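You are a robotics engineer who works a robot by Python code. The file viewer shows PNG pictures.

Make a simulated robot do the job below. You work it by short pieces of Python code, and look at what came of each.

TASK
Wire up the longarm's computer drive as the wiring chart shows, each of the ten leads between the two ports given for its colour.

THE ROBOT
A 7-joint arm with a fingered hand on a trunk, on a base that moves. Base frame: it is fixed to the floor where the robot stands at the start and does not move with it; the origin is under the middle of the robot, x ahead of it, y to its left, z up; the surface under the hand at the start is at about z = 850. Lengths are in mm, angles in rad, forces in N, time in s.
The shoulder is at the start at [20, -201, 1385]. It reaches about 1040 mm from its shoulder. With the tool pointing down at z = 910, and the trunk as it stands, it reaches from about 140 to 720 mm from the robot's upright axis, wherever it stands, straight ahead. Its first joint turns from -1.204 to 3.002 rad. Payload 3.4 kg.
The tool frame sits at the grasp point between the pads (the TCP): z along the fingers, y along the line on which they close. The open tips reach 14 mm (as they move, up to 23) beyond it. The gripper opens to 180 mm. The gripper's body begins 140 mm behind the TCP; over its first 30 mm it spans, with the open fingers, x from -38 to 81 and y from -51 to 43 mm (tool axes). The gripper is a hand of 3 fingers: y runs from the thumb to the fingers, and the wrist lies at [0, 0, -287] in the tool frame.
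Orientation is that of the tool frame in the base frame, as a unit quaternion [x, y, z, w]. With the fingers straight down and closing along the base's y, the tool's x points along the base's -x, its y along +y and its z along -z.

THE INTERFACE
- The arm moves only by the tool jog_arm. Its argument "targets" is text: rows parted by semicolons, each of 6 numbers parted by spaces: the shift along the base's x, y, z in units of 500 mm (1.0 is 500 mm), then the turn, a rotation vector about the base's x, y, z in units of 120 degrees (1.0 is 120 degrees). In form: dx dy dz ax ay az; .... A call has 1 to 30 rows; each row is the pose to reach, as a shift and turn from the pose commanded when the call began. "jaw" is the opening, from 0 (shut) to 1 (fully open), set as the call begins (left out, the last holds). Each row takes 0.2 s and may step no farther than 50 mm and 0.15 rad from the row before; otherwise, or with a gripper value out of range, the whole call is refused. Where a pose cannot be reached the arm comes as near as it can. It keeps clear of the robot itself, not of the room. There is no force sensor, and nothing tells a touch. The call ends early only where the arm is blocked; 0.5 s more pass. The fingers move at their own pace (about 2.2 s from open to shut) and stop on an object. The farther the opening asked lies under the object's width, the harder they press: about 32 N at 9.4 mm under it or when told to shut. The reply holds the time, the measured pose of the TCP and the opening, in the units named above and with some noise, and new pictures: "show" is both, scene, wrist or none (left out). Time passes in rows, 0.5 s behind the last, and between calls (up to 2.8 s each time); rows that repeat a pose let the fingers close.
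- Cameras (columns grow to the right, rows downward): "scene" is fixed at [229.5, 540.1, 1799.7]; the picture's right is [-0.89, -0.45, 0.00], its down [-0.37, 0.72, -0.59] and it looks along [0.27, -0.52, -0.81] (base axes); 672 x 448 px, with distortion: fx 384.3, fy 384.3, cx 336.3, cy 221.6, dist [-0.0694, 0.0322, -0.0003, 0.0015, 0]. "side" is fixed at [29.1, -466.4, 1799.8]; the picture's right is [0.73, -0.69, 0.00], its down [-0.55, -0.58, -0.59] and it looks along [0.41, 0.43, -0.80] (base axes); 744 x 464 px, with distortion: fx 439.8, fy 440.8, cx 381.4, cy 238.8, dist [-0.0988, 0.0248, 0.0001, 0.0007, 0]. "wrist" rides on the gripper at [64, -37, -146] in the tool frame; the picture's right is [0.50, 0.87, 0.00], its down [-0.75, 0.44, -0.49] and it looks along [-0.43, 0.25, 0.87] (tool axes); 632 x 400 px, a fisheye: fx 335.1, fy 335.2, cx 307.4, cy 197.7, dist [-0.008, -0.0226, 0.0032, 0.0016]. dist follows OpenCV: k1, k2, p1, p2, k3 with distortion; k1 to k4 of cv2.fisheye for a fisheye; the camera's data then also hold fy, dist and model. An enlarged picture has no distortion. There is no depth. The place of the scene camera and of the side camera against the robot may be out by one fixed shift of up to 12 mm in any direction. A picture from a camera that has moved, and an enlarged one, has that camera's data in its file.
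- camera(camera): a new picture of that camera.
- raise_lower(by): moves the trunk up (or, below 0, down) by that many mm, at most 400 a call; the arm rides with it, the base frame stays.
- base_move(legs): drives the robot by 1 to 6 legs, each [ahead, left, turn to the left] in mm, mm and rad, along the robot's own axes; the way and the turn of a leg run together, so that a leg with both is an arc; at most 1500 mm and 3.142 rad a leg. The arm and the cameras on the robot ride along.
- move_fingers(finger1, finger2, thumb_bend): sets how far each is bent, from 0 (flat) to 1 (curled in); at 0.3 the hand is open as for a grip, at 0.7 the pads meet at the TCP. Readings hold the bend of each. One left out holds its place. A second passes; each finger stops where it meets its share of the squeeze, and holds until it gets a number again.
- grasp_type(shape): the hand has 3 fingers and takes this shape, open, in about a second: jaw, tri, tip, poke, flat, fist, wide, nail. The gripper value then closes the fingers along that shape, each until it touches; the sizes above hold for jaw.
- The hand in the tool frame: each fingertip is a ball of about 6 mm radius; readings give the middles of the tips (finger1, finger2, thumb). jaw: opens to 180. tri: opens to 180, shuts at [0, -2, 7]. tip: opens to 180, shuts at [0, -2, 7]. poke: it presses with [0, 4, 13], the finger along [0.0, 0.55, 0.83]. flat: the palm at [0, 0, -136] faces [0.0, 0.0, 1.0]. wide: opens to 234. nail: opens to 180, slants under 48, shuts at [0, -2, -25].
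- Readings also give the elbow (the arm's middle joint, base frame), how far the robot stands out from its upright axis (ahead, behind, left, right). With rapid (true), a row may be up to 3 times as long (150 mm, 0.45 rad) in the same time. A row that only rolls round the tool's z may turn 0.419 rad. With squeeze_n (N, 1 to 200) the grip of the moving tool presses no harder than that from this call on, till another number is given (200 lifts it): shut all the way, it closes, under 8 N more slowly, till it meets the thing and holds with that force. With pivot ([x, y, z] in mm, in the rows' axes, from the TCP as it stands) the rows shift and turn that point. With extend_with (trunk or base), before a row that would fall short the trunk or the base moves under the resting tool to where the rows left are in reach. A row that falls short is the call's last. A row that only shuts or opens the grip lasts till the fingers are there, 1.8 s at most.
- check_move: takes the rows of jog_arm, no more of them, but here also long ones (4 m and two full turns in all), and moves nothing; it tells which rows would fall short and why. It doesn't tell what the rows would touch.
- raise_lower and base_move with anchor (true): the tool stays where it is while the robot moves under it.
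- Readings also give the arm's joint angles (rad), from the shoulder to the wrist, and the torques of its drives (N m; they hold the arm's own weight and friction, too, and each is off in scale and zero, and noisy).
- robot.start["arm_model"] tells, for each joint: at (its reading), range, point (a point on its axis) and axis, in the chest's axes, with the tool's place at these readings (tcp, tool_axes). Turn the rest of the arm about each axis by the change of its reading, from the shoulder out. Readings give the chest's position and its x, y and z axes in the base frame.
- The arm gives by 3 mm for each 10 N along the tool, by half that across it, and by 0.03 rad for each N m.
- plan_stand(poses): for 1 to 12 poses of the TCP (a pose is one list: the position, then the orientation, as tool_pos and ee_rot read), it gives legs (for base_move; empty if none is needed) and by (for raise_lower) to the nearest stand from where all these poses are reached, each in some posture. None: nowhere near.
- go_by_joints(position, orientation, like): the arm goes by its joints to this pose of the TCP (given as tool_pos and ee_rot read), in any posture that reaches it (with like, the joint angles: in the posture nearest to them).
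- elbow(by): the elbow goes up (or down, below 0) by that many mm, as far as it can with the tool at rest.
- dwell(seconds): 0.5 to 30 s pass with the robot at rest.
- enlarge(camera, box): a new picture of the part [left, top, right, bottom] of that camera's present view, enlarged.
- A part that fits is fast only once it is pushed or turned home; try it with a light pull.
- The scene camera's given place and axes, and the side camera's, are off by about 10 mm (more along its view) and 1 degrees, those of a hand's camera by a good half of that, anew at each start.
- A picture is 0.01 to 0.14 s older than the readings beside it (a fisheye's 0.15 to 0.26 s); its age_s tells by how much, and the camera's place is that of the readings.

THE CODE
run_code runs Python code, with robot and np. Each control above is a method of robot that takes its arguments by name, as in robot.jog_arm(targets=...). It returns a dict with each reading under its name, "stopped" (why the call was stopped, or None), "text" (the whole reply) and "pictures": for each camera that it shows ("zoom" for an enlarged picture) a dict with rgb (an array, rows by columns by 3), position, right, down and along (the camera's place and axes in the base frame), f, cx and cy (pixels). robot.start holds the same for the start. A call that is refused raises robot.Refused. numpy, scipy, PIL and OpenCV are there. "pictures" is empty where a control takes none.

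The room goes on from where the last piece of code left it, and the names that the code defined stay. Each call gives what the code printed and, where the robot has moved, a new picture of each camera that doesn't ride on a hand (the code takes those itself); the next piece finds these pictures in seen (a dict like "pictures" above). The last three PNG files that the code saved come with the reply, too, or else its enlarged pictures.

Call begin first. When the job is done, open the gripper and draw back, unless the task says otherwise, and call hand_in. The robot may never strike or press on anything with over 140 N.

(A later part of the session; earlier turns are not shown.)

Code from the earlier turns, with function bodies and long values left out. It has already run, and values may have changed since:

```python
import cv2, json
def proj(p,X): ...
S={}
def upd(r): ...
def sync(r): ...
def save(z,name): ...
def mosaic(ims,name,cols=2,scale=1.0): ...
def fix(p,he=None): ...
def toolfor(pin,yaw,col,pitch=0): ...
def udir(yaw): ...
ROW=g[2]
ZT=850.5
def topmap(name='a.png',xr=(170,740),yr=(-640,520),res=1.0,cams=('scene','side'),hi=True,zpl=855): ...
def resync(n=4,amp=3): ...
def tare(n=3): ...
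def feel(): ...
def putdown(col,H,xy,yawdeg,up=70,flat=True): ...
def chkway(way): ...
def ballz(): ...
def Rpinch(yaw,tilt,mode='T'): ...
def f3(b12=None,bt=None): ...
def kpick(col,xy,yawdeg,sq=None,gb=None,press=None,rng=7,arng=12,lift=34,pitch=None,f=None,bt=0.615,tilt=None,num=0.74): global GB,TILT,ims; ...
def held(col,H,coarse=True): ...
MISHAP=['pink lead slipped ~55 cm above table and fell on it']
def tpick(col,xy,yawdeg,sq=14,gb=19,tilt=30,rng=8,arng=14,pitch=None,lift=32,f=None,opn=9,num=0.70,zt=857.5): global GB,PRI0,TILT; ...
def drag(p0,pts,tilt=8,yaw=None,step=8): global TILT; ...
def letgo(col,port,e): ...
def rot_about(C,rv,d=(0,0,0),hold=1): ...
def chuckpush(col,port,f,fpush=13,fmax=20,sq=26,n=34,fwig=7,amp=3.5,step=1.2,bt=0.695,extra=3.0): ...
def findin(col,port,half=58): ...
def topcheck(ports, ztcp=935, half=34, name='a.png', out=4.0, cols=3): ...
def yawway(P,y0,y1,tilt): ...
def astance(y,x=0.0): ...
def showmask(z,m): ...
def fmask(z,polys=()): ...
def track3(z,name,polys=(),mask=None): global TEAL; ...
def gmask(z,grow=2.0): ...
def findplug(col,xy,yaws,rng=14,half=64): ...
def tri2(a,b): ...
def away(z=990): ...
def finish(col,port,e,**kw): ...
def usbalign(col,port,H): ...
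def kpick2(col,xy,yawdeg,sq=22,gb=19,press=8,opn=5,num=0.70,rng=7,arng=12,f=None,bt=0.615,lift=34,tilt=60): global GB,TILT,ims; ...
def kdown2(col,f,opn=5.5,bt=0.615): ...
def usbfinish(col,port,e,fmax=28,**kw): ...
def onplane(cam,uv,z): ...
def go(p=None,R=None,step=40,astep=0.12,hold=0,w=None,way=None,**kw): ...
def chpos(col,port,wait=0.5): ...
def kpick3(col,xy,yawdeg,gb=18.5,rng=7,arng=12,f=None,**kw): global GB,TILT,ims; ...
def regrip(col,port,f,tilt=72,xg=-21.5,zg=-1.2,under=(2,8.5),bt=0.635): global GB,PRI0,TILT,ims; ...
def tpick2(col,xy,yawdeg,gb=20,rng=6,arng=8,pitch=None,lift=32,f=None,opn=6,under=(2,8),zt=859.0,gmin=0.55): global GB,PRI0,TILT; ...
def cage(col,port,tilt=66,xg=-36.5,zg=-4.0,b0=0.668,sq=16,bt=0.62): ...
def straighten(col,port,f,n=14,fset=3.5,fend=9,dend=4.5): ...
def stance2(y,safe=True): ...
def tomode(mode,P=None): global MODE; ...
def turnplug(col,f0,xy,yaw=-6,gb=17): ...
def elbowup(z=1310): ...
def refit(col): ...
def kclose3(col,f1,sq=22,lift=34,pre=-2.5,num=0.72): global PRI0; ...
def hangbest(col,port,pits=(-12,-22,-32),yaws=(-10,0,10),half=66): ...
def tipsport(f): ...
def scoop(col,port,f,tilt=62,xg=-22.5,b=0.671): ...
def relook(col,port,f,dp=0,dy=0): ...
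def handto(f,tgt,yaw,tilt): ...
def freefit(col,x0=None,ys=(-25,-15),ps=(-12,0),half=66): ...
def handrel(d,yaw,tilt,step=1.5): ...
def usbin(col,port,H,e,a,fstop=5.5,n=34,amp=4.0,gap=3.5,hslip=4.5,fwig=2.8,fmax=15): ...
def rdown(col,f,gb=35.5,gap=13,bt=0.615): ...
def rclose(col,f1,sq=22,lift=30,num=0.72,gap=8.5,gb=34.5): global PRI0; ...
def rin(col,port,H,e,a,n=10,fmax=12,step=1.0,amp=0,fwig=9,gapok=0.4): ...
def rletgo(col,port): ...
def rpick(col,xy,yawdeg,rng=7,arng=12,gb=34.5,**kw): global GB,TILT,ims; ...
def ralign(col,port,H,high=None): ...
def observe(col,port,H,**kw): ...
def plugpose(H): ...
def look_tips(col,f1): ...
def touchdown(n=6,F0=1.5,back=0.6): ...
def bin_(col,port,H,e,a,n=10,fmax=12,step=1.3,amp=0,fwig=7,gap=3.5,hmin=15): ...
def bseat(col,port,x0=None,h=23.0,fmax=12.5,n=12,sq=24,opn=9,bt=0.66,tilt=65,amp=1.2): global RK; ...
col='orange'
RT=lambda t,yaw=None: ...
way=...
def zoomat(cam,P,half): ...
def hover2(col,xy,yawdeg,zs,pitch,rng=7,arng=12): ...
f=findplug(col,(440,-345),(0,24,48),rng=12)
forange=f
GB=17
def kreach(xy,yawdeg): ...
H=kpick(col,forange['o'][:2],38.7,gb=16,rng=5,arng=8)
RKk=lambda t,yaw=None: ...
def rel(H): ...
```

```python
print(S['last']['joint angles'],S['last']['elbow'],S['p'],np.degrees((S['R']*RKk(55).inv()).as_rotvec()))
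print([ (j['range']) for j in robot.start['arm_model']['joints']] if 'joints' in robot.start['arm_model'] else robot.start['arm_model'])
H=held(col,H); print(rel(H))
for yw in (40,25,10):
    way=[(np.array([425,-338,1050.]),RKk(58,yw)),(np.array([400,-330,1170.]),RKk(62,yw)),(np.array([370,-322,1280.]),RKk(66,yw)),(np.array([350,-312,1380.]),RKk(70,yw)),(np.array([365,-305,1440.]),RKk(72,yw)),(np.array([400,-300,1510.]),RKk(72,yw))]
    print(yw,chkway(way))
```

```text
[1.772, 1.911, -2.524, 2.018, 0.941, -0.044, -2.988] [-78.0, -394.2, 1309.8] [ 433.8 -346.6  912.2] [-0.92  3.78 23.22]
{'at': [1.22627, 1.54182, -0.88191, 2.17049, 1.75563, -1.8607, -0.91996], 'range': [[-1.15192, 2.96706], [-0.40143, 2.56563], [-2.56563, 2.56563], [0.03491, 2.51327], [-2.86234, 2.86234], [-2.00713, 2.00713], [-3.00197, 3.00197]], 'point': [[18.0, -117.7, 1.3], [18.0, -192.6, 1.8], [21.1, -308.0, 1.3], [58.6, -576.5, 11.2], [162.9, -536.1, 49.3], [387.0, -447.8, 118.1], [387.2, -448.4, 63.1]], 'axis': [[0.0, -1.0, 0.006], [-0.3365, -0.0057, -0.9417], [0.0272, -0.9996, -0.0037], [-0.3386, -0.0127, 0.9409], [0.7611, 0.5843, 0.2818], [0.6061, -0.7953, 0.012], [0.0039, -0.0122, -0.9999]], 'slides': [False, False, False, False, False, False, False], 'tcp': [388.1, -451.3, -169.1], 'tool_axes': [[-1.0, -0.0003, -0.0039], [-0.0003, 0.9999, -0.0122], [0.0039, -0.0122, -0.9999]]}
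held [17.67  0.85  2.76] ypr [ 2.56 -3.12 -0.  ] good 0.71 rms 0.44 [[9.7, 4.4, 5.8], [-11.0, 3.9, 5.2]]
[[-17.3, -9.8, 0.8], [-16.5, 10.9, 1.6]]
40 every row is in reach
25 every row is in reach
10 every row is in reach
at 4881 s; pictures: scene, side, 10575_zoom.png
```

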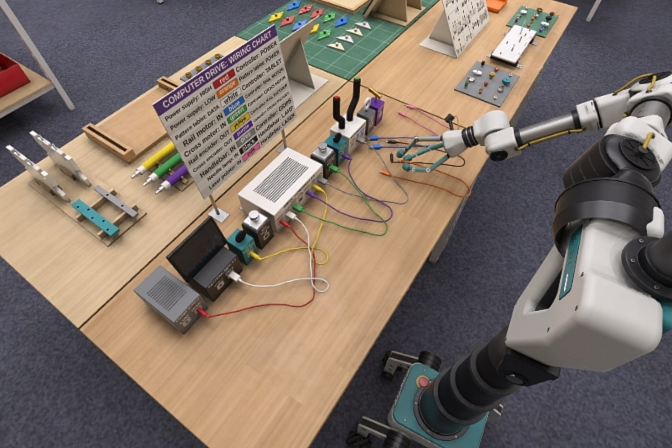

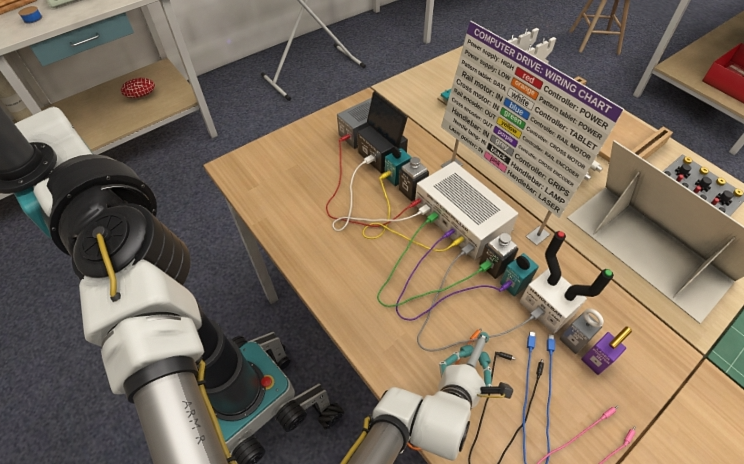

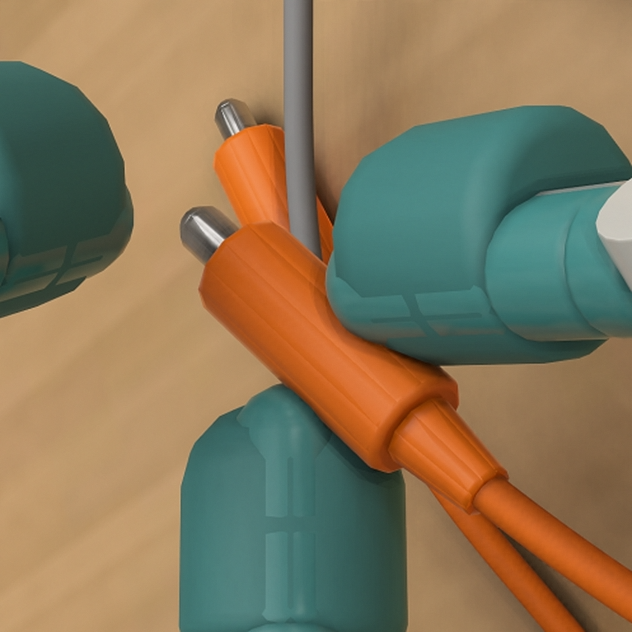

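```python
f3(None,0.66); H=held(col,H); print(rel(H),S['last']['fingertips'][2])
way=[(np.array([425,-338,1050.]),RKk(58,30)),(np.array([400,-330,1170.]),RKk(62,30)),(np.array([370,-322,1280.]),RKk(66,30)),(np.array([350,-312,1380.]),RKk(70,30)),(np.array([365,-305,1440.]),RKk(72,30)),(np.array([400,-300,1510.]),RKk(72,30))]
t=chkway(way); print(t); assert t.startswith('every')
for k in range(3):
    go(way=way[k:k+1],step=12,astep=0.04,hold=1); H=held(col,H); r_=np.array(rel(H)); print(r_.tolist(),S['last']['joint angles'],S['last']['elbow'])
    if H['good']<0.35 or abs(r_[:,2].mean())>3.5: break
save(H['im'],'b.png')
```

```text
held [19.1   1.36  4.31] ypr [ 3.91 -3.77  0.  ] good 0.48 rms 0.40 [[10.4, 0.4, 5.7], [-10.0, 1.9, 5.4]]
[[-16.4, -10.7, 2.5], [-16.3, 9.8, 1.5]] [-0.2, -16.4, 6.7]
every row is in reach
held [18.95  1.17  4.46] ypr [ 3.56 -4.04  0.  ] good 0.49 rms 0.42 [[10.4, 0.4, 5.7], [-10.0, 1.9, 5.4]]
[[-16.1, -10.6, 2.4], [-16.1, 9.9, 1.5]] [0.796, 1.962, -1.658, 1.974, 0.431, 0.476, -2.386] [-65.3, -394.7, 1438.9]
held [19.22  1.32  4.29] ypr [ 3.26 -5.07  0.  ] good 0.44 rms 0.46 [[10.4, 0.4, 5.7], [-10.0, 1.9, 5.4]]
[[-16.3, -10.8, 2.9], [-16.4, 9.6, 2.0]] [0.773, 2.203, -1.527, 2.096, 0.368, 0.593, -2.213] [-115.5, -353.6, 1503.8]
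held [19.04  1.19  4.78] ypr [ 3.32 -6.48  0.  ] good 0.49 rms 0.49 [[10.4, 0.4, 5.7], [-10.0, 1.9, 5.4]]
[[-16.1, -10.7, 2.8], [-16.2, 9.8, 1.9]] [0.766, 2.421, -1.422, 2.152, 0.379, 0.757, -2.087] [-158.6, -302.3, 1557.7]
at 4894 s; pictures: scene, side, b.png
```

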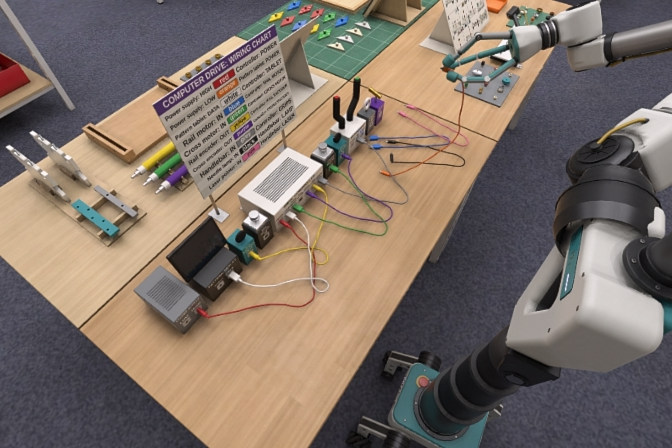

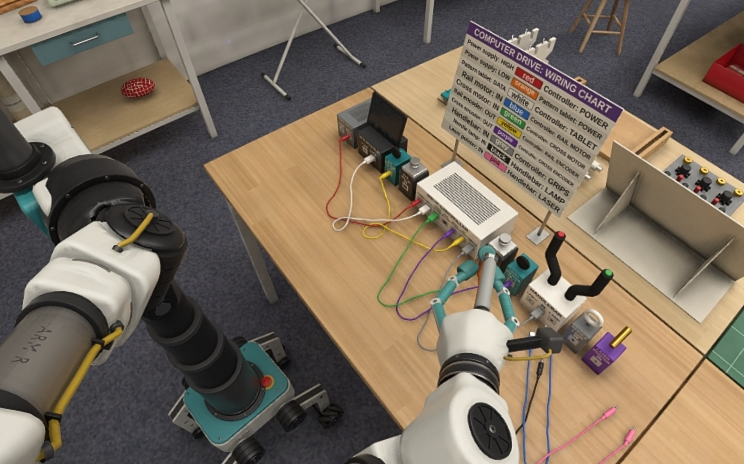

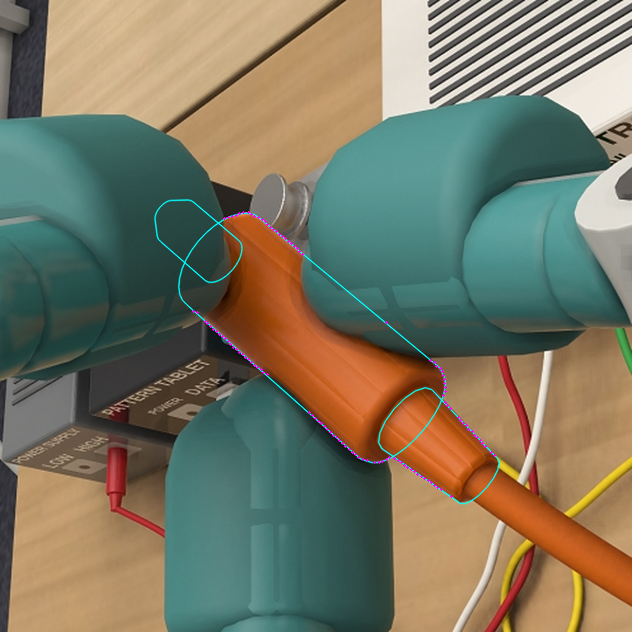

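```python
ims=[]
for k in range(3,6):
    go(way=way[k:k+1],step=9,astep=0.04,hold=1); H=held(col,H); r_=np.array(rel(H)); print(r_.tolist(),S['last']['joint angles'],S['last']['elbow'])
    ims.append(zoomat('scene',[400,-310,920],150))
    if H['good']<0.3 or abs(r_[:,2].mean())>4.2: break
mosaic(ims,'a.png',cols=3,scale=0.75)
```

```text
held [18.66  0.93  5.53] ypr [  3.32 -10.41  -0.  ] good 0.47 rms 0.48 [[10.4, 0.4, 5.7], [-10.0, 1.9, 5.4]]
[[-15.6, -10.4, 3.0], [-15.8, 10.0, 2.1]] [0.902, 2.525, -1.309, 2.124, 0.265, 0.86, -1.805] [-204.2, -273.4, 1550.3]
held [ 20.82 -10.58  11.12] ypr [-26.7  -31.88   0.  ] good 0.09 rms 0.56 [[4.8, 1.5, 2.7], [-4.7, 1.9, 3.0]]
[[-19.9, -4.0, 7.4], [-23.8, 4.5, 9.3]] [1.033, 2.452, -1.173, 2.042, 0.094, 0.864, -1.503] [-208.6, -292.2, 1512.1]
at 4903 s; pictures: scene, side, a.png
```

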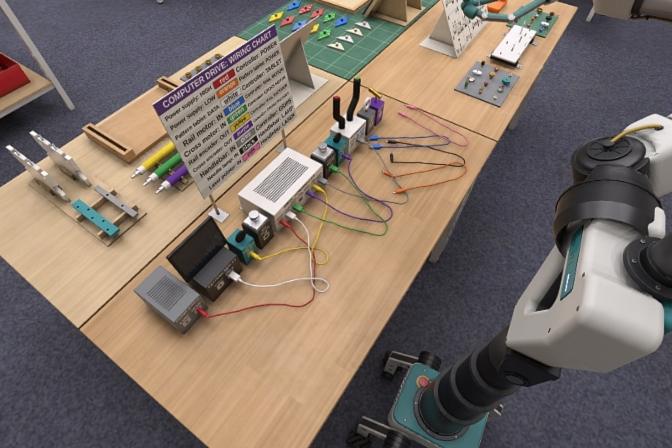

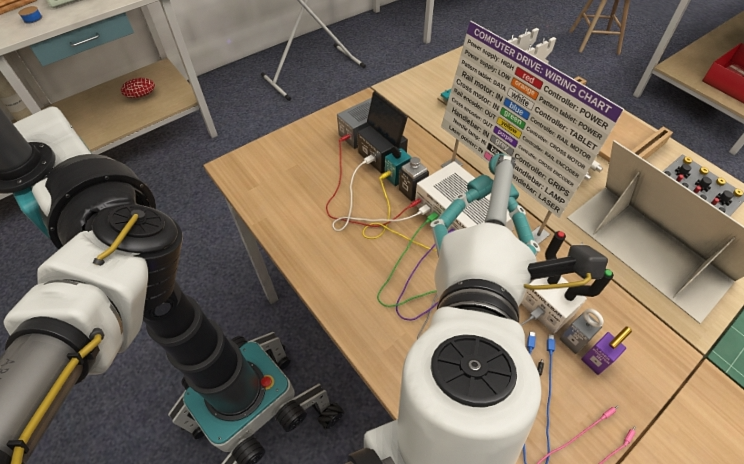

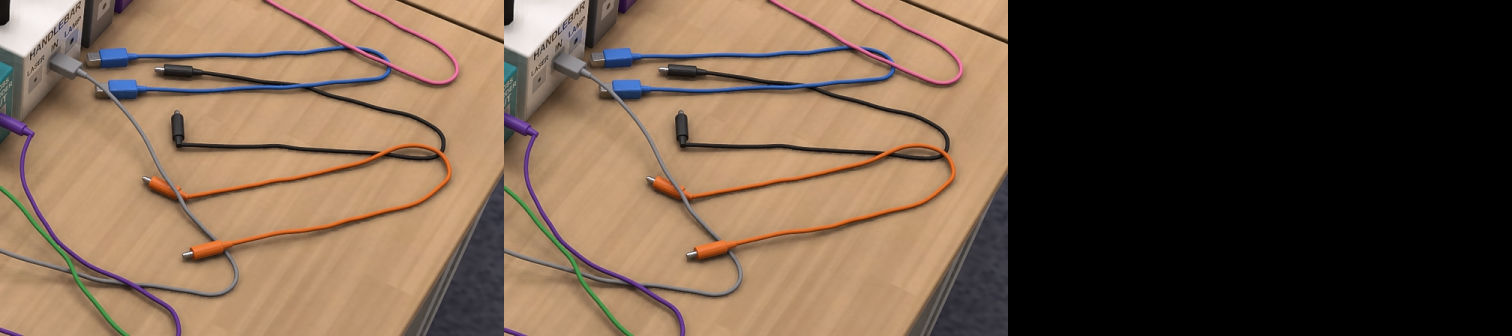

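```python
MISHAP.append('orange plug tipped out of the grip a second time at ~53 cm and fell back on the table')
f3(0.56,0.56); way=[(np.array([420,-300,1280.]),RKk(62,25)),(np.array([520,-220,1120.]),RKk(52,5)),(np.array([550,-200,1020.]),RKk(45))]; t=chkway(way); print(t); assert t.startswith('every')
go(way=way,step=30); print(S['last']['elbow'],S['last']['joint angles'])
if S['last']['elbow'][2]>1380: upd(robot.elbow(by=float(1310-S['last']['elbow'][2]))); upd(robot.dwell(seconds=0.6)); sync(S['last']); resync()
tomode('T'); print(S['last']['elbow'],S['last']['joint angles'])
topmap('a.png',(200,560),(-560,-160),0.45,cams=('scene',))
```

```text
every row is in reach
[59.4, -393.9, 1249.4] [0.084, 1.316, -0.55, 2.327, 0.321, -1.065, -1.904]
[62.4, -109.8, 985.1] [0.026, 0.213, 0.147, 2.274, 0.182, -1.527, 0.11]
at 4918 s; pictures: scene, side, a.png
```

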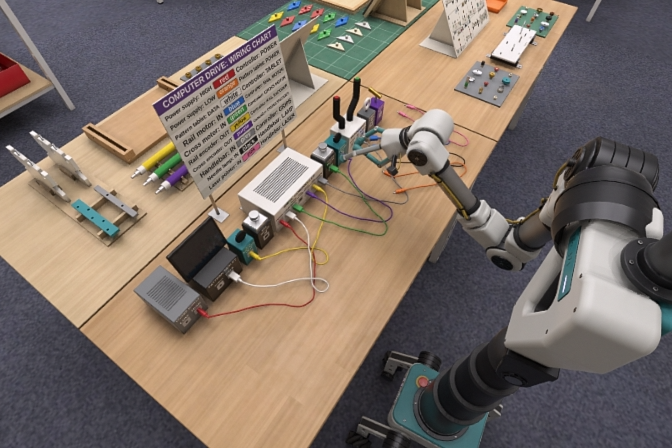

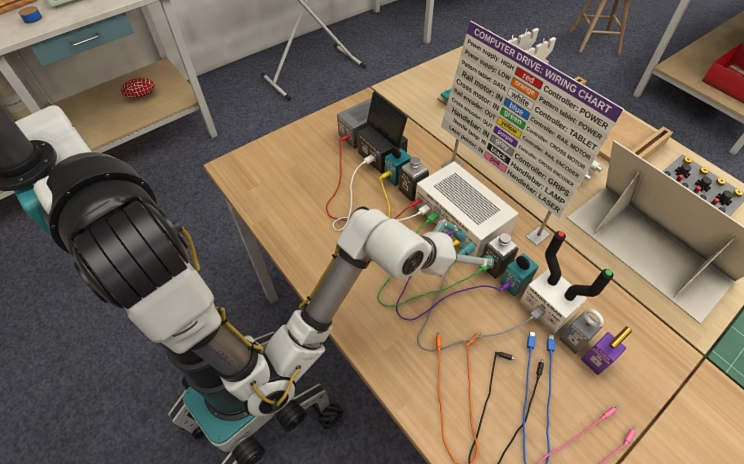

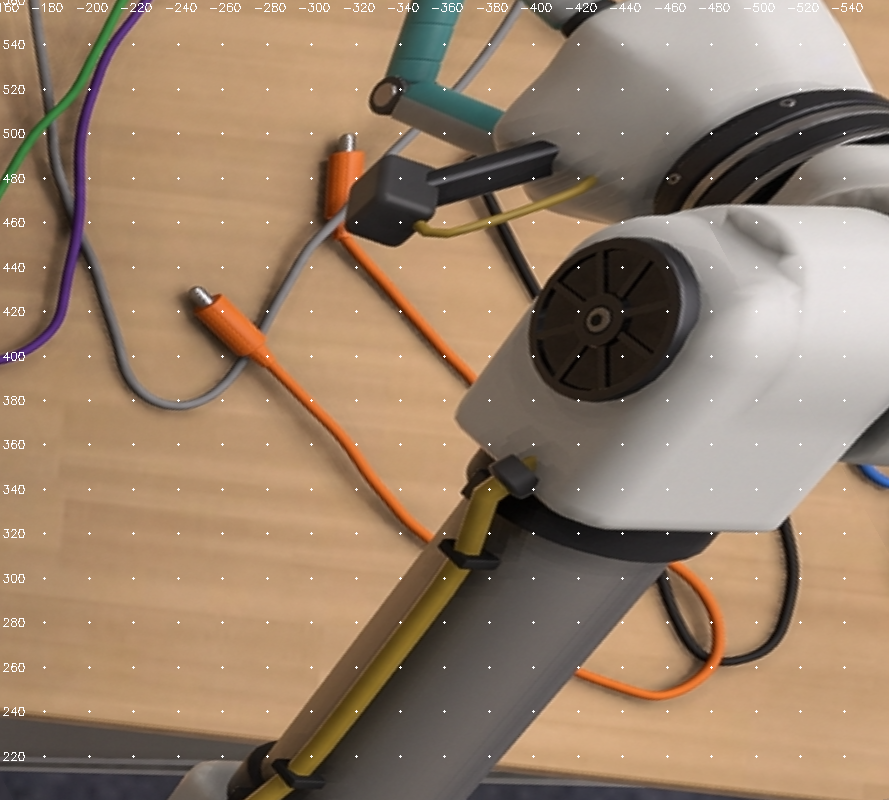

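```python
elbowup(1330); print(S['last']['elbow'],S['last']['joint angles'])
def wtop(name,xr,yr,res=0.3,zpl=853):
    p=robot.camera(camera='wrist')['pictures']['wrist']; q=fix(p); xs=np.arange(xr[1],xr[0],-res); ys=np.arange(yr[1],yr[0],-res)
    X=np.stack(np.broadcast_arrays(xs[:,None],ys[None,:],float(zpl)),-1); uv=proj(q,X.reshape(-1,3)).reshape(*X.shape[:2],2).astype(np.float32); im=cv2.remap(p['rgb'],uv[...,0],uv[...,1],cv2.INTER_CUBIC)
    for v in range(-1000,1000,20):
        i=int(round((xr[1]-v)/res)); j=int(round((yr[1]-v)/res))
        if 0<=i<im.shape[0]: cv2.putText(im,str(v),(2,i+4),0,0.38,(255,255,255),1)
        if 0<=j<im.shape[1]: cv2.putText(im,str(v),(j-14,11),0,0.38,(255,255,255),1)
        for v2 in range(-1000,1000,20):
            j=int(round((yr[1]-v2)/res))
            if 0<i<im.shape[0]-1 and 0<j<im.shape[1]-1: im[i-1:i+2,j]=255; im[i,j-1:j+2]=255
    save(im,name); return im
R=RT(8,43); m=R.apply([0,3.7,7.]); way=[(np.array([410,-352,960.])-m,R),(np.array([410,-352,857.])-m,R),(np.array([345,-412,857.])-m,R)]
t=chkway(way); print(t); assert t.startswith('every')
go(way=way[:1]); f3(0.703); go(np.array([410,-352,885.])-m,step=15,hold=1); resync(); upd(robot.dwell(seconds=0.6)); wtop('a.png',(330,520),(-440,-240)); print(S['last']['elbow'])
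```

```text
[79.8, -406.7, 1302.3] [0.695, 1.445, -1.3, 2.285, 0.216, -0.927, 1.47]
every row is in reach
[47.7, -413.5, 1345.2]
at 4933 s; pictures: scene, side, a.png
```

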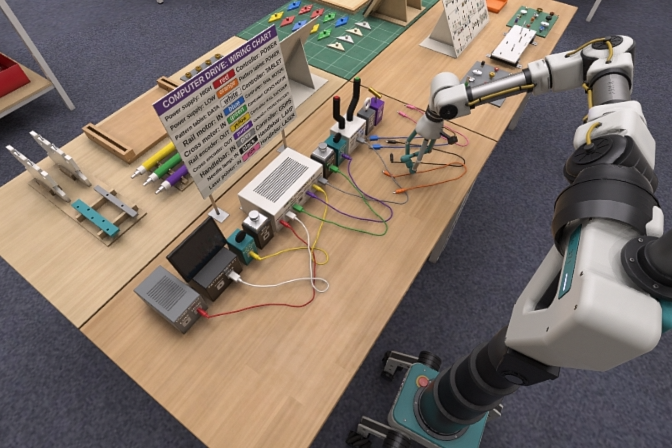

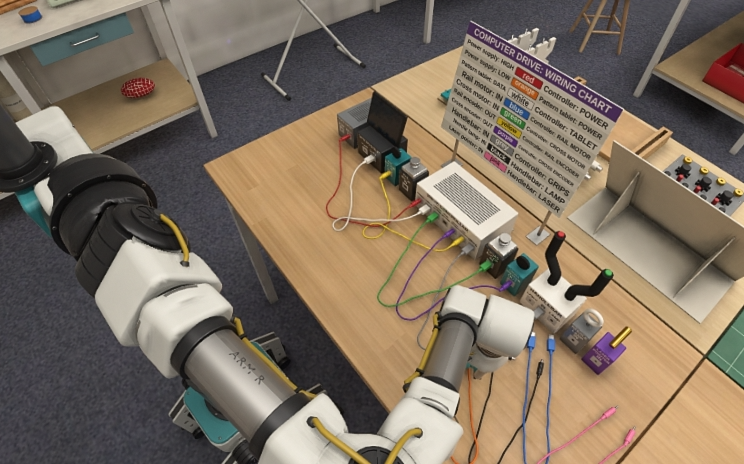

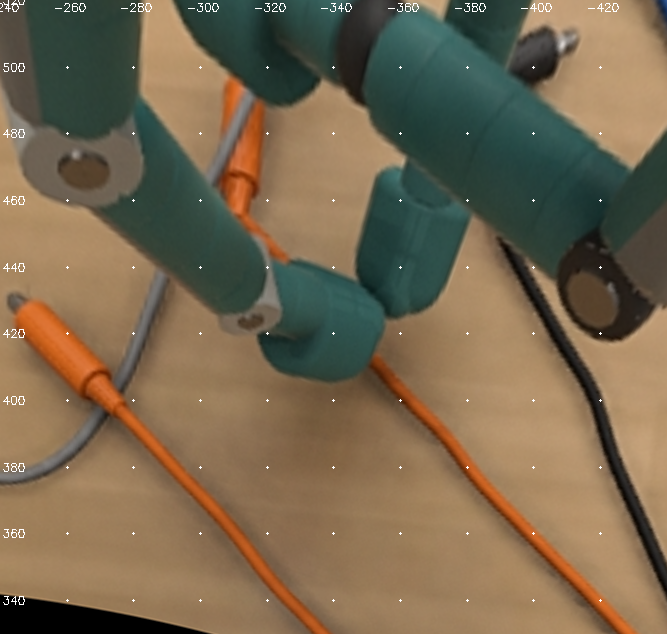

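```python
go(np.array([410,-353,ZT+15])-m,step=10,hold=1); tare(2); go(np.array([410,-353,ZT+11])-m,step=4,hold=1); s=''
for i in range(9):
    go(S['p']+[0,0,-0.8],hold=1); F=feel(); s+=' %.1f'%F[2]
    if F[2]<-3.5: break
print(s,ballz()-ZT,S['last']['fingertips'][:2])
d=np.array([-0.78,-0.62,0])
for k in range(4):
    go(S['p']+19*d,step=5,hold=1); F=feel(); print(np.round(F,1),end=' ')
    if F[2]>-2: go(S['p']+[0,0,-0.6],hold=1)
    if F[2]<-7: go(S['p']+[0,0,0.8],hold=1)
go(S['p']+[0,0,50],step=10,hold=1); upd(robot.dwell(seconds=0.6)); save(zoomat('scene',[400,-340,860],130),'a.png')
```

```text
-1.3 -1.1 -0.2 -1.5 -3.0 -4.7 [6.69 5.87] [[6.6, 2.6, 6.4], [-5.6, 3.5, 7.3]]
[-1.  -0.7 -4.3] [-1.8 -1.4 -5.8] [ 0.7 -0.9 -5.7] [-1.8 -1.3 -6.3]
at 4948 s; pictures: scene, side, a.png
```

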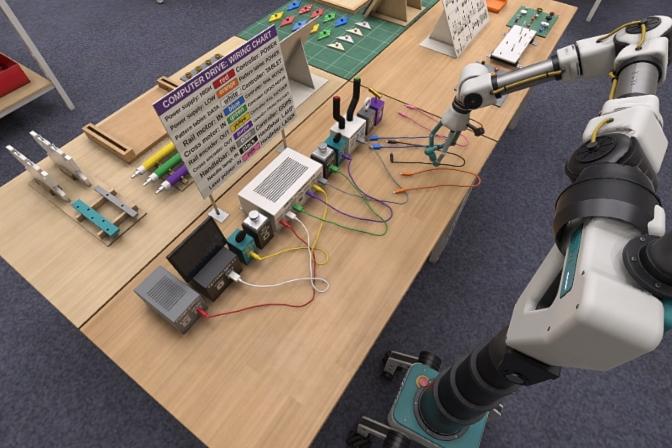

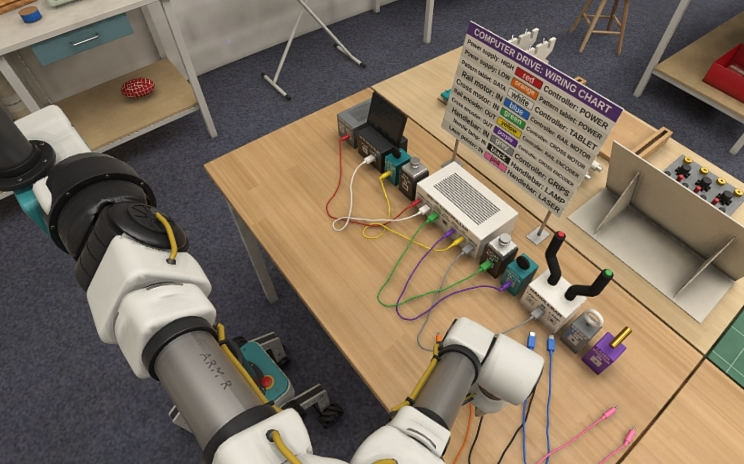

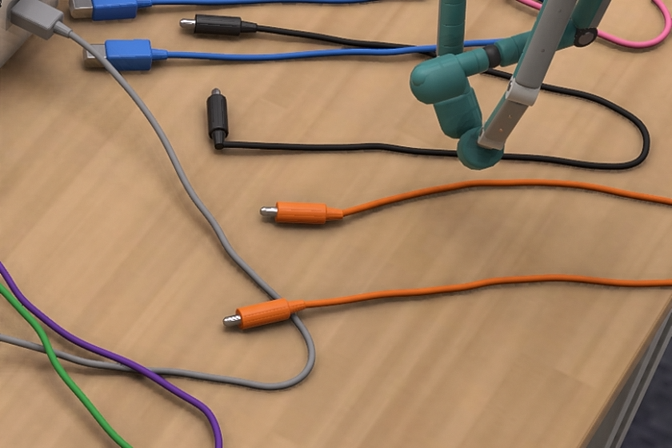

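```python
f3(0.55); GB=16; TILT=np.radians(30); S['gw']=None
f=hover2(col,(425,-252),42,(856.5,859),[0,8]); save(f['im'],'b.png')
```

```text
hover [ 423.65 -252.19  856.45] ypr [43.67  0.08 -0.  ] good 0.82 rms 0.35 sync [ 0.41 -0.73  0.  ] elbow [18.2, -408.9, 1381.6]
[ 423.51 -252.38  856.5 ] ypr [42.68  2.22 -0.01] good 0.96 rms 0.36
at 4957 s; pictures: scene, side, b.png
```

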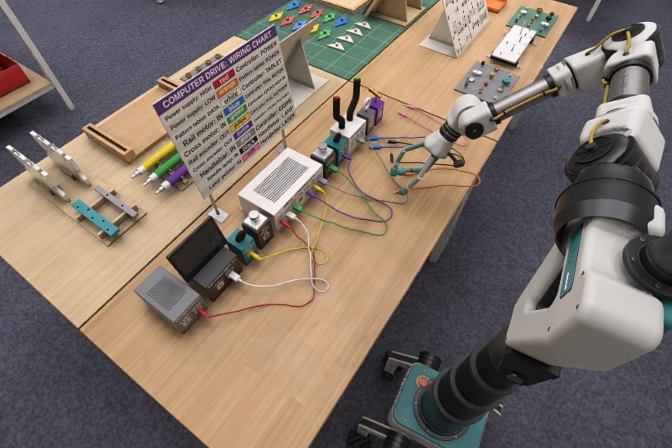

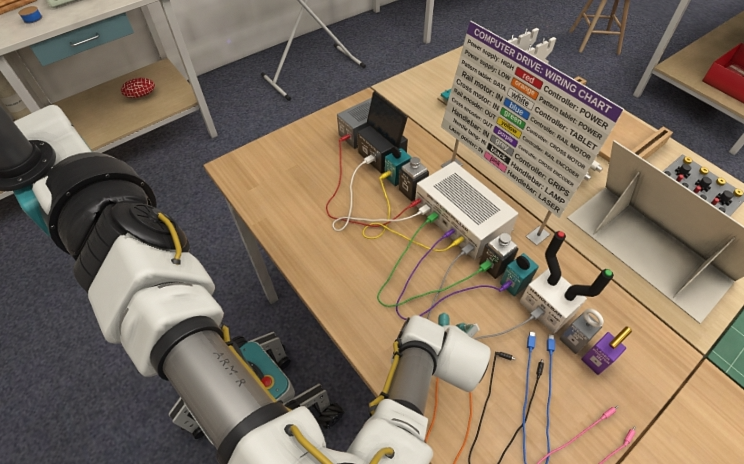

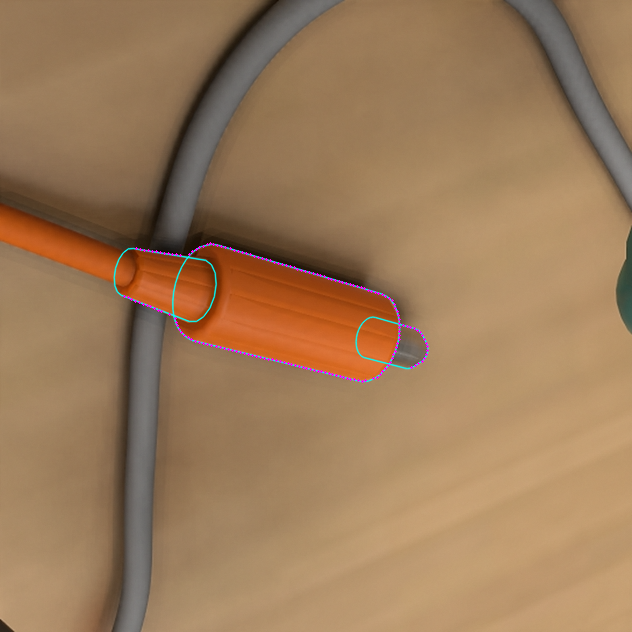

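```python
H=tpick(col,f['o'][:2],np.degrees(f['x'][3]),f=f,zt=858.5,gb=17,opn=7,sq=14,lift=34)
go(S['p']+[-15,50,5],step=10,hold=1)
stance2(420,safe=False); H=held(col,H); print(H['at'])
assert H['good']>0.3
putdown(col,H,(365,85),58,up=50)
topmap('b.png',(200,560),(-500,300),0.8,cams=('side',))
```

```text
zerr [-0.5  1.  -0.6]
down [ 424.42 -252.72  856.5 ] ypr [44.02  0.12  0.03] good 0.72 rms 0.55 [[-13.8, 18.5, 3.4], [-12.9, -16.3, 1.7]] [-0.2  0.1  0.4]
closed [[10.0, 5.5, 7.3], [-9.5, 4.9, 8.2]] [-1.4  0.1 -1.3]
held [13.68  1.19 -3.72] ypr [2.96 1.48 0.  ] good 0.62 rms 0.40 [ 0.5 -3.4] [[9.6, 4.4, 8.1], [-9.5, 4.9, 8.2]] [0.68, 0.68]
base [-0.9, 420.7, 0.003] tool [387.9, 20.8, 898.6] elbow [14.7, -169.2, 1382.3]
held [13.51  1.65 -3.71] ypr [4.57 0.68 0.  ] good 0.63 rms 0.48 [[9.6, 4.4, 8.1], [-8.9, 4.8, 8.5]]
(np.float64(0.5661712247275699), np.float64(-3.5491637811366976))
at 4986 s; pictures: scene, side, a.png, b.png
```

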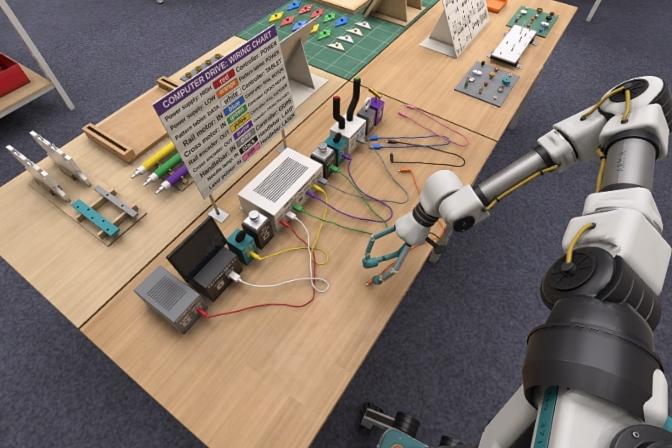

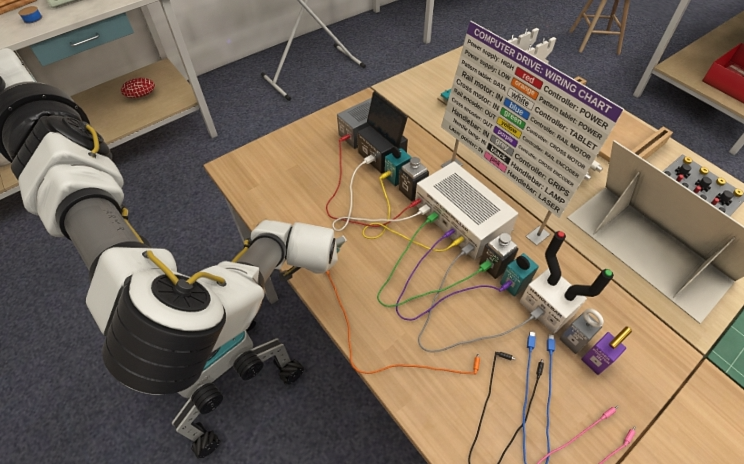

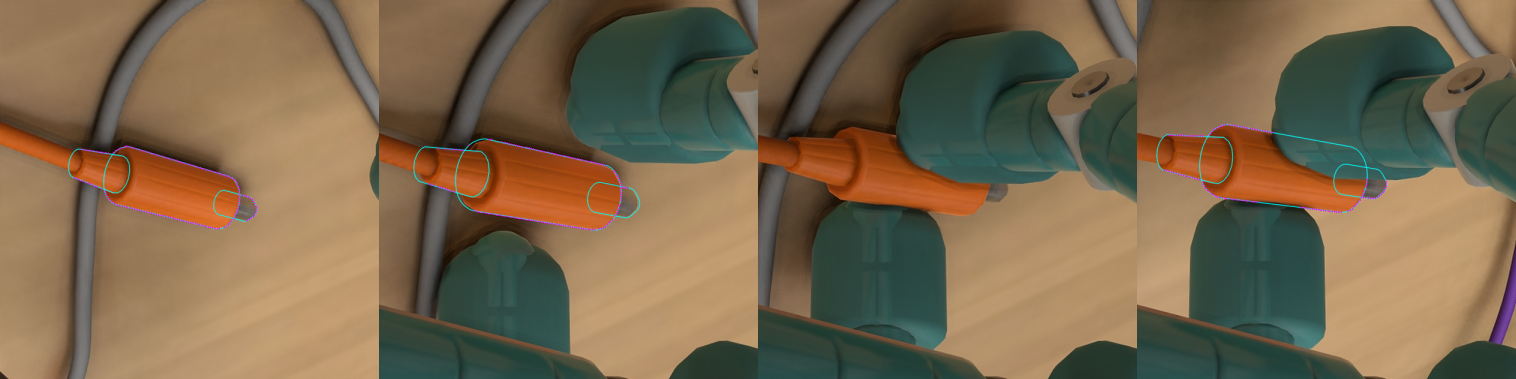

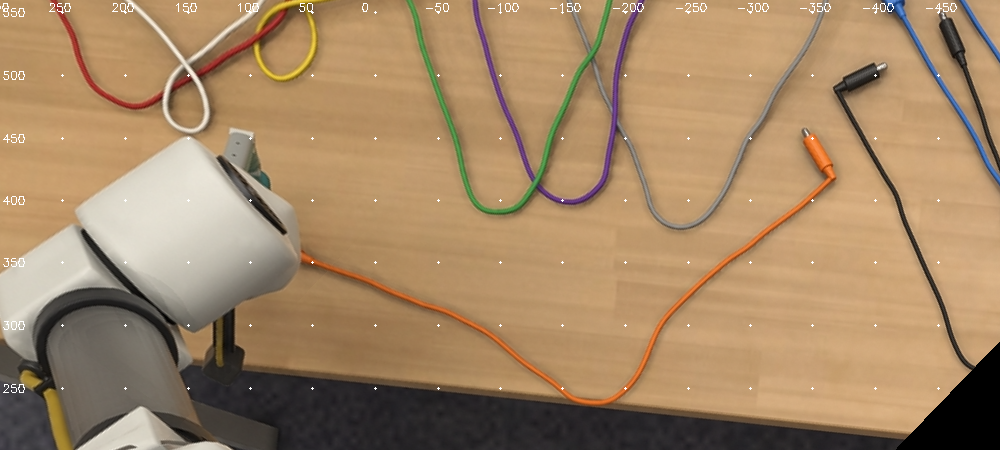

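```python
go(S['p']+[40,0,60]); stance2(150)
H=tpick(col,(447,-347),30,zt=858.5,gb=18,opn=7,sq=14,lift=40,rng=8,arng=14)
```

```text
base [-6.7, 150.2, 0.001] tool [391.4, -199.4, 974.9] elbow [9.5, -435.0, 1403.4]
hover [ 448.46 -349.9   856.46] ypr [31.14 -0.03 -0.02] good 0.73 rms 0.52 sync [ 0.23 -0.39  0.86] elbow [15.9, -438.2, 1385.1]
zerr [-1.2 -0.4 -0.5]
down [ 446.62 -347.21  856.46] ypr [31.15  0.02 -0.01] good 0.89 rms 0.41 [[-15.7, 16.6, 4.5], [-15.3, -17.9, 4.7]] [-0.3  0.1  0.1]
closed [[9.5, 5.5, 8.5], [-10.0, 4.8, 7.4]] [-0.7  0.5 -2.2]
held [16.62  0.14 -4.53] ypr [ 0.85 -0.55 -0.  ] good 0.56 rms 0.48 [-0.1 -4.7] [[9.5, 5.5, 8.5], [-10.0, 4.8, 7.4]] [0.68, 0.68]
at 5015 s; pictures: scene, side, a.png
```

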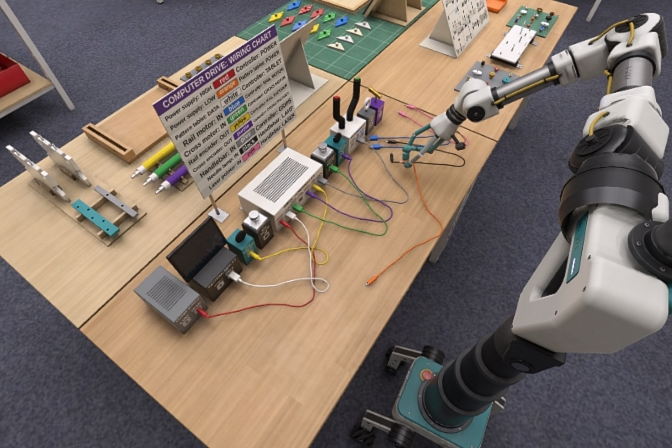

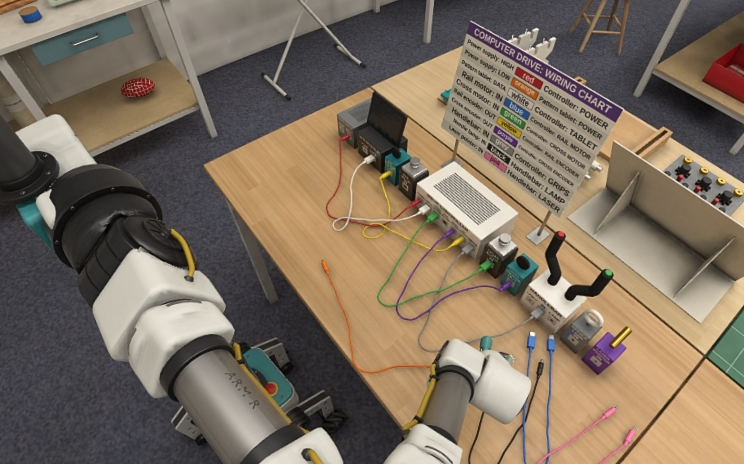

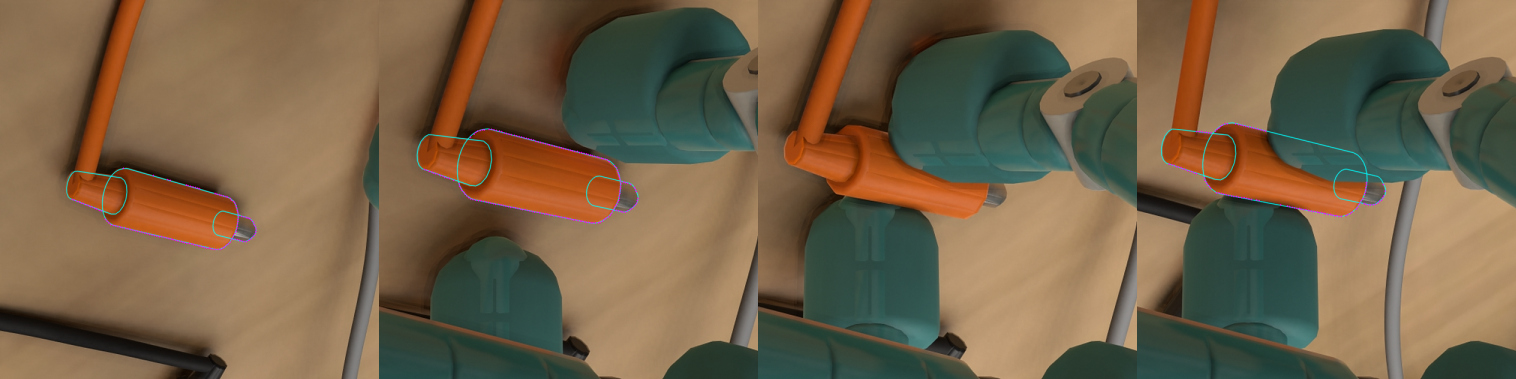

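```python
go(way=[(np.array([470,-300,925.]),S['R']),(np.array([505,-220,925.]),S['R'])],step=12,hold=1)
stance2(360,safe=False); H=held(col,H); print(H['at']); ims=[zoomat('side',[380,-100,860],260)]
assert H['good']>0.3
go(S['p']+[-55,40,-5],step=12,hold=1); stance2(600,safe=False); H=held(col,H); print(H['at']); ims.append(zoomat('scene',[380,50,860],260)); mosaic(ims,'a.png',cols=2)
```

```text
base [2.3, 358.1, -0.002] tool [507.8, -11.5, 924.5] elbow [69.6, -221.9, 1312.2]
held [16.54  0.3  -4.77] ypr [ 1.24 -0.36 -0.  ] good 0.58 rms 0.48 [[9.5, 5.5, 8.5], [-10.0, 4.8, 7.4]]
(np.float64(-0.05839558615093199), np.float64(-4.870611377087992))
base [-0.1, 596.8, -0.0] tool [449.8, 265.6, 918.2] elbow [55.2, 12.9, 1326.9]
held [16.03  1.09 -4.94] ypr [ 3.04  0.03 -0.  ] good 0.55 rms 0.45 [[9.9, 5.0, 7.7], [-9.2, 5.2, 8.4]]
(np.float64(0.23372501099891108), np.float64(-4.932508411684567))
at 5039 s; pictures: scene, side, a.png
```

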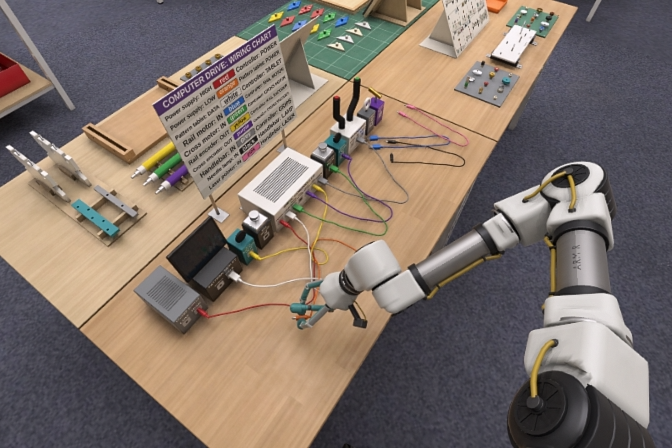

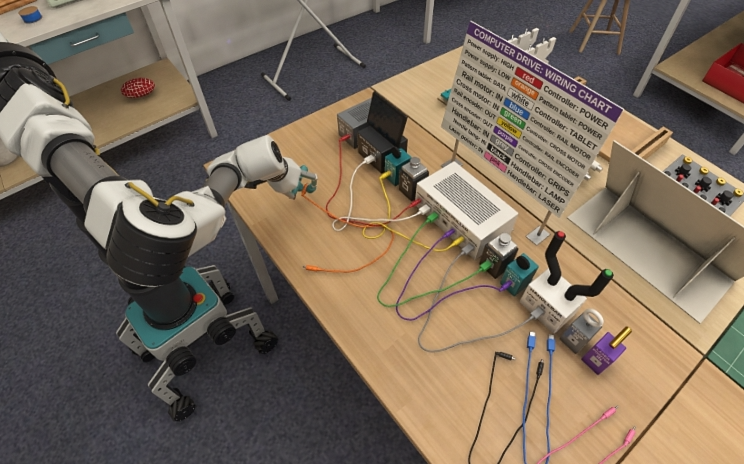

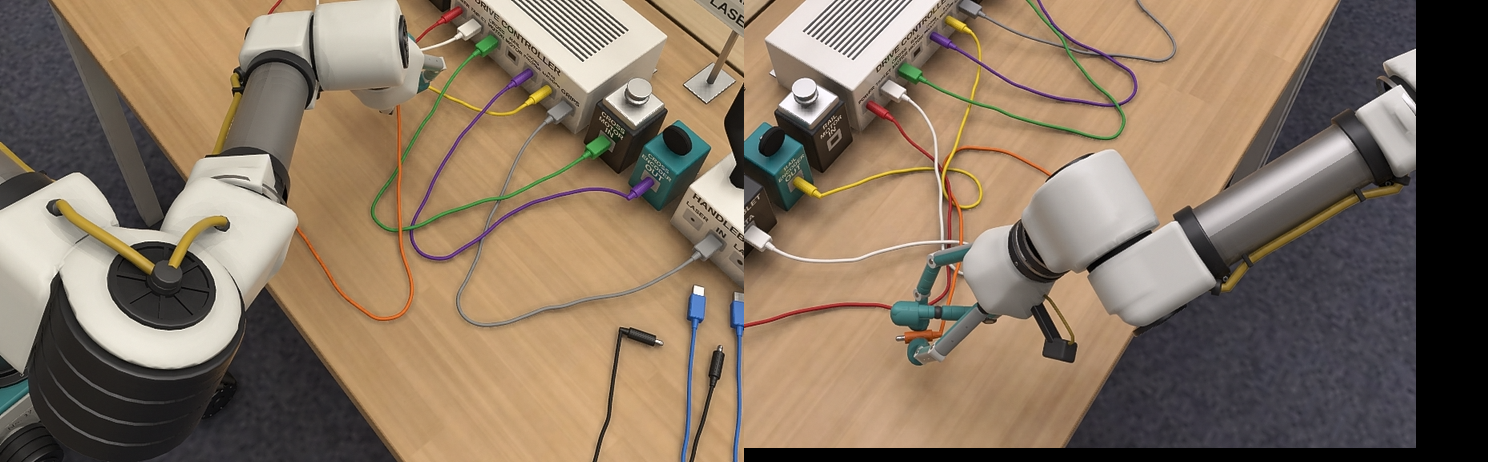

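```python
topmap('b.png',(240,720),(-150,400),0.6,cams=('side',))
```

```text
at 5039 s; pictures: b.png
```

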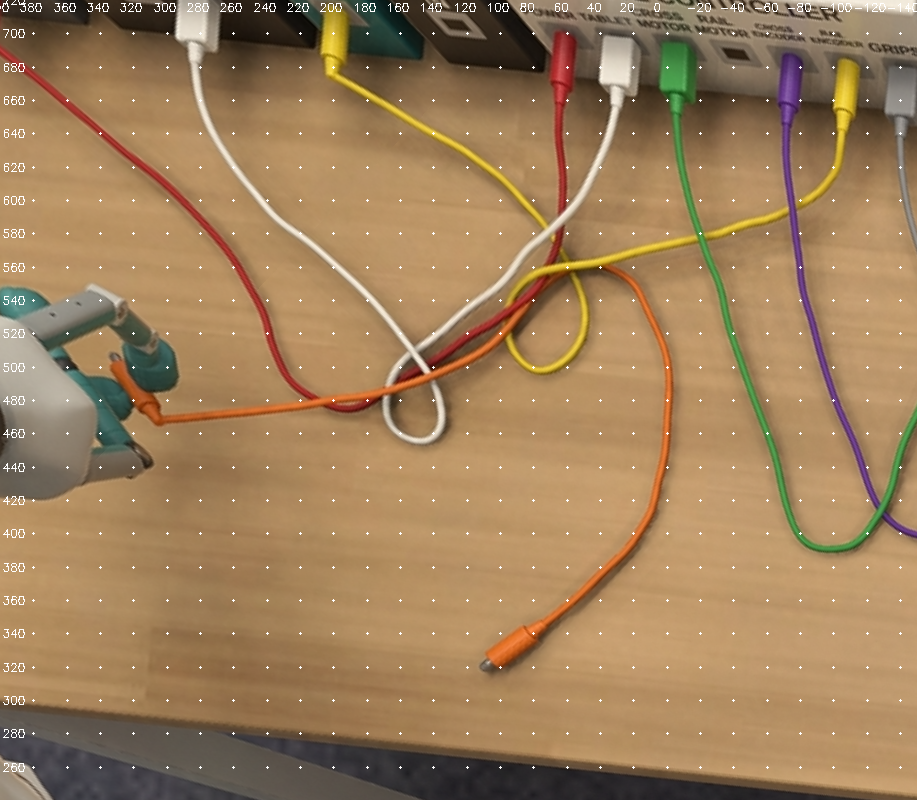

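```python
mosaic([zoomat('side',[540,65,858],75),zoomat('scene',[540,65,858],75)],'a.png',cols=2)
```

```text
at 5039 s; pictures: a.png
```

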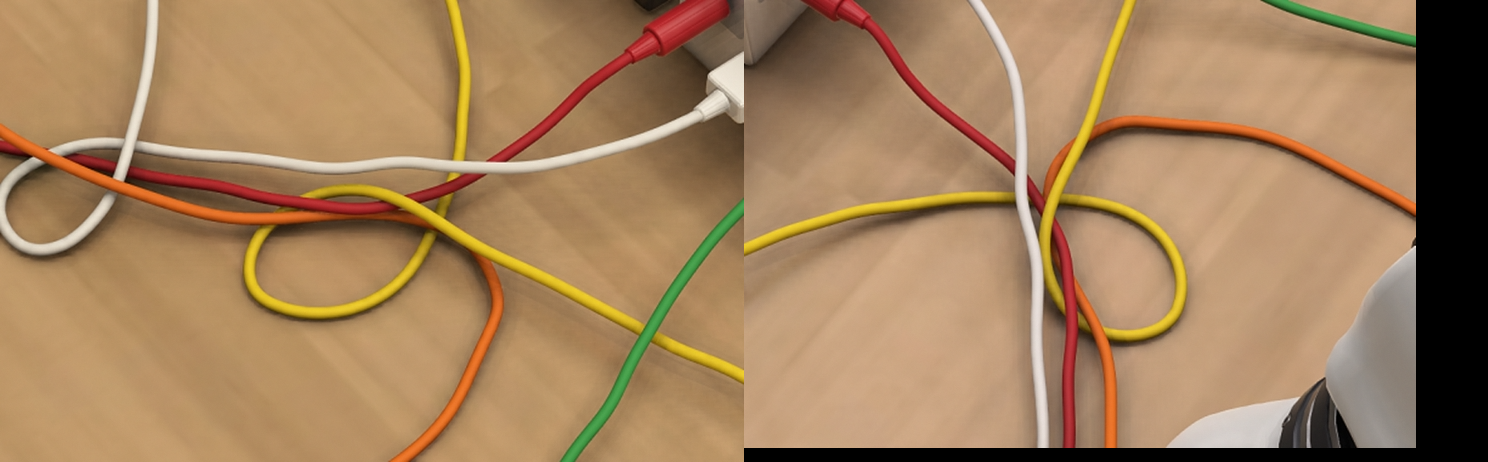

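```python
putdown(col,H,(425,300),20,up=60)
GB=18; TILT=np.radians(20)
def treach(xy,yawdeg,via=()):
    yaw=np.radians(yawdeg); o=np.array([xy[0],xy[1],ZT+6]); P,R=toolfor(o-GB*udir(yaw)+[0,0,90],yaw,col)
    return chkway([(P,RT(np.degrees(TILT),v)) for v in via]+[(P,R),(P-[0,0,90],R)])
print(treach((324,103),122,(70,)),S['last']['joint angles'],S['last']['elbow'])
topmap('b.png',(240,720),(-150,400),0.6,cams=('side',))
```

```text
every row is in reach [0.354, 1.555, -1.215, 2.449, 0.297, -0.77, 1.119] [42.6, 13.0, 1331.6]
at 5045 s; pictures: scene, side, b.png
```

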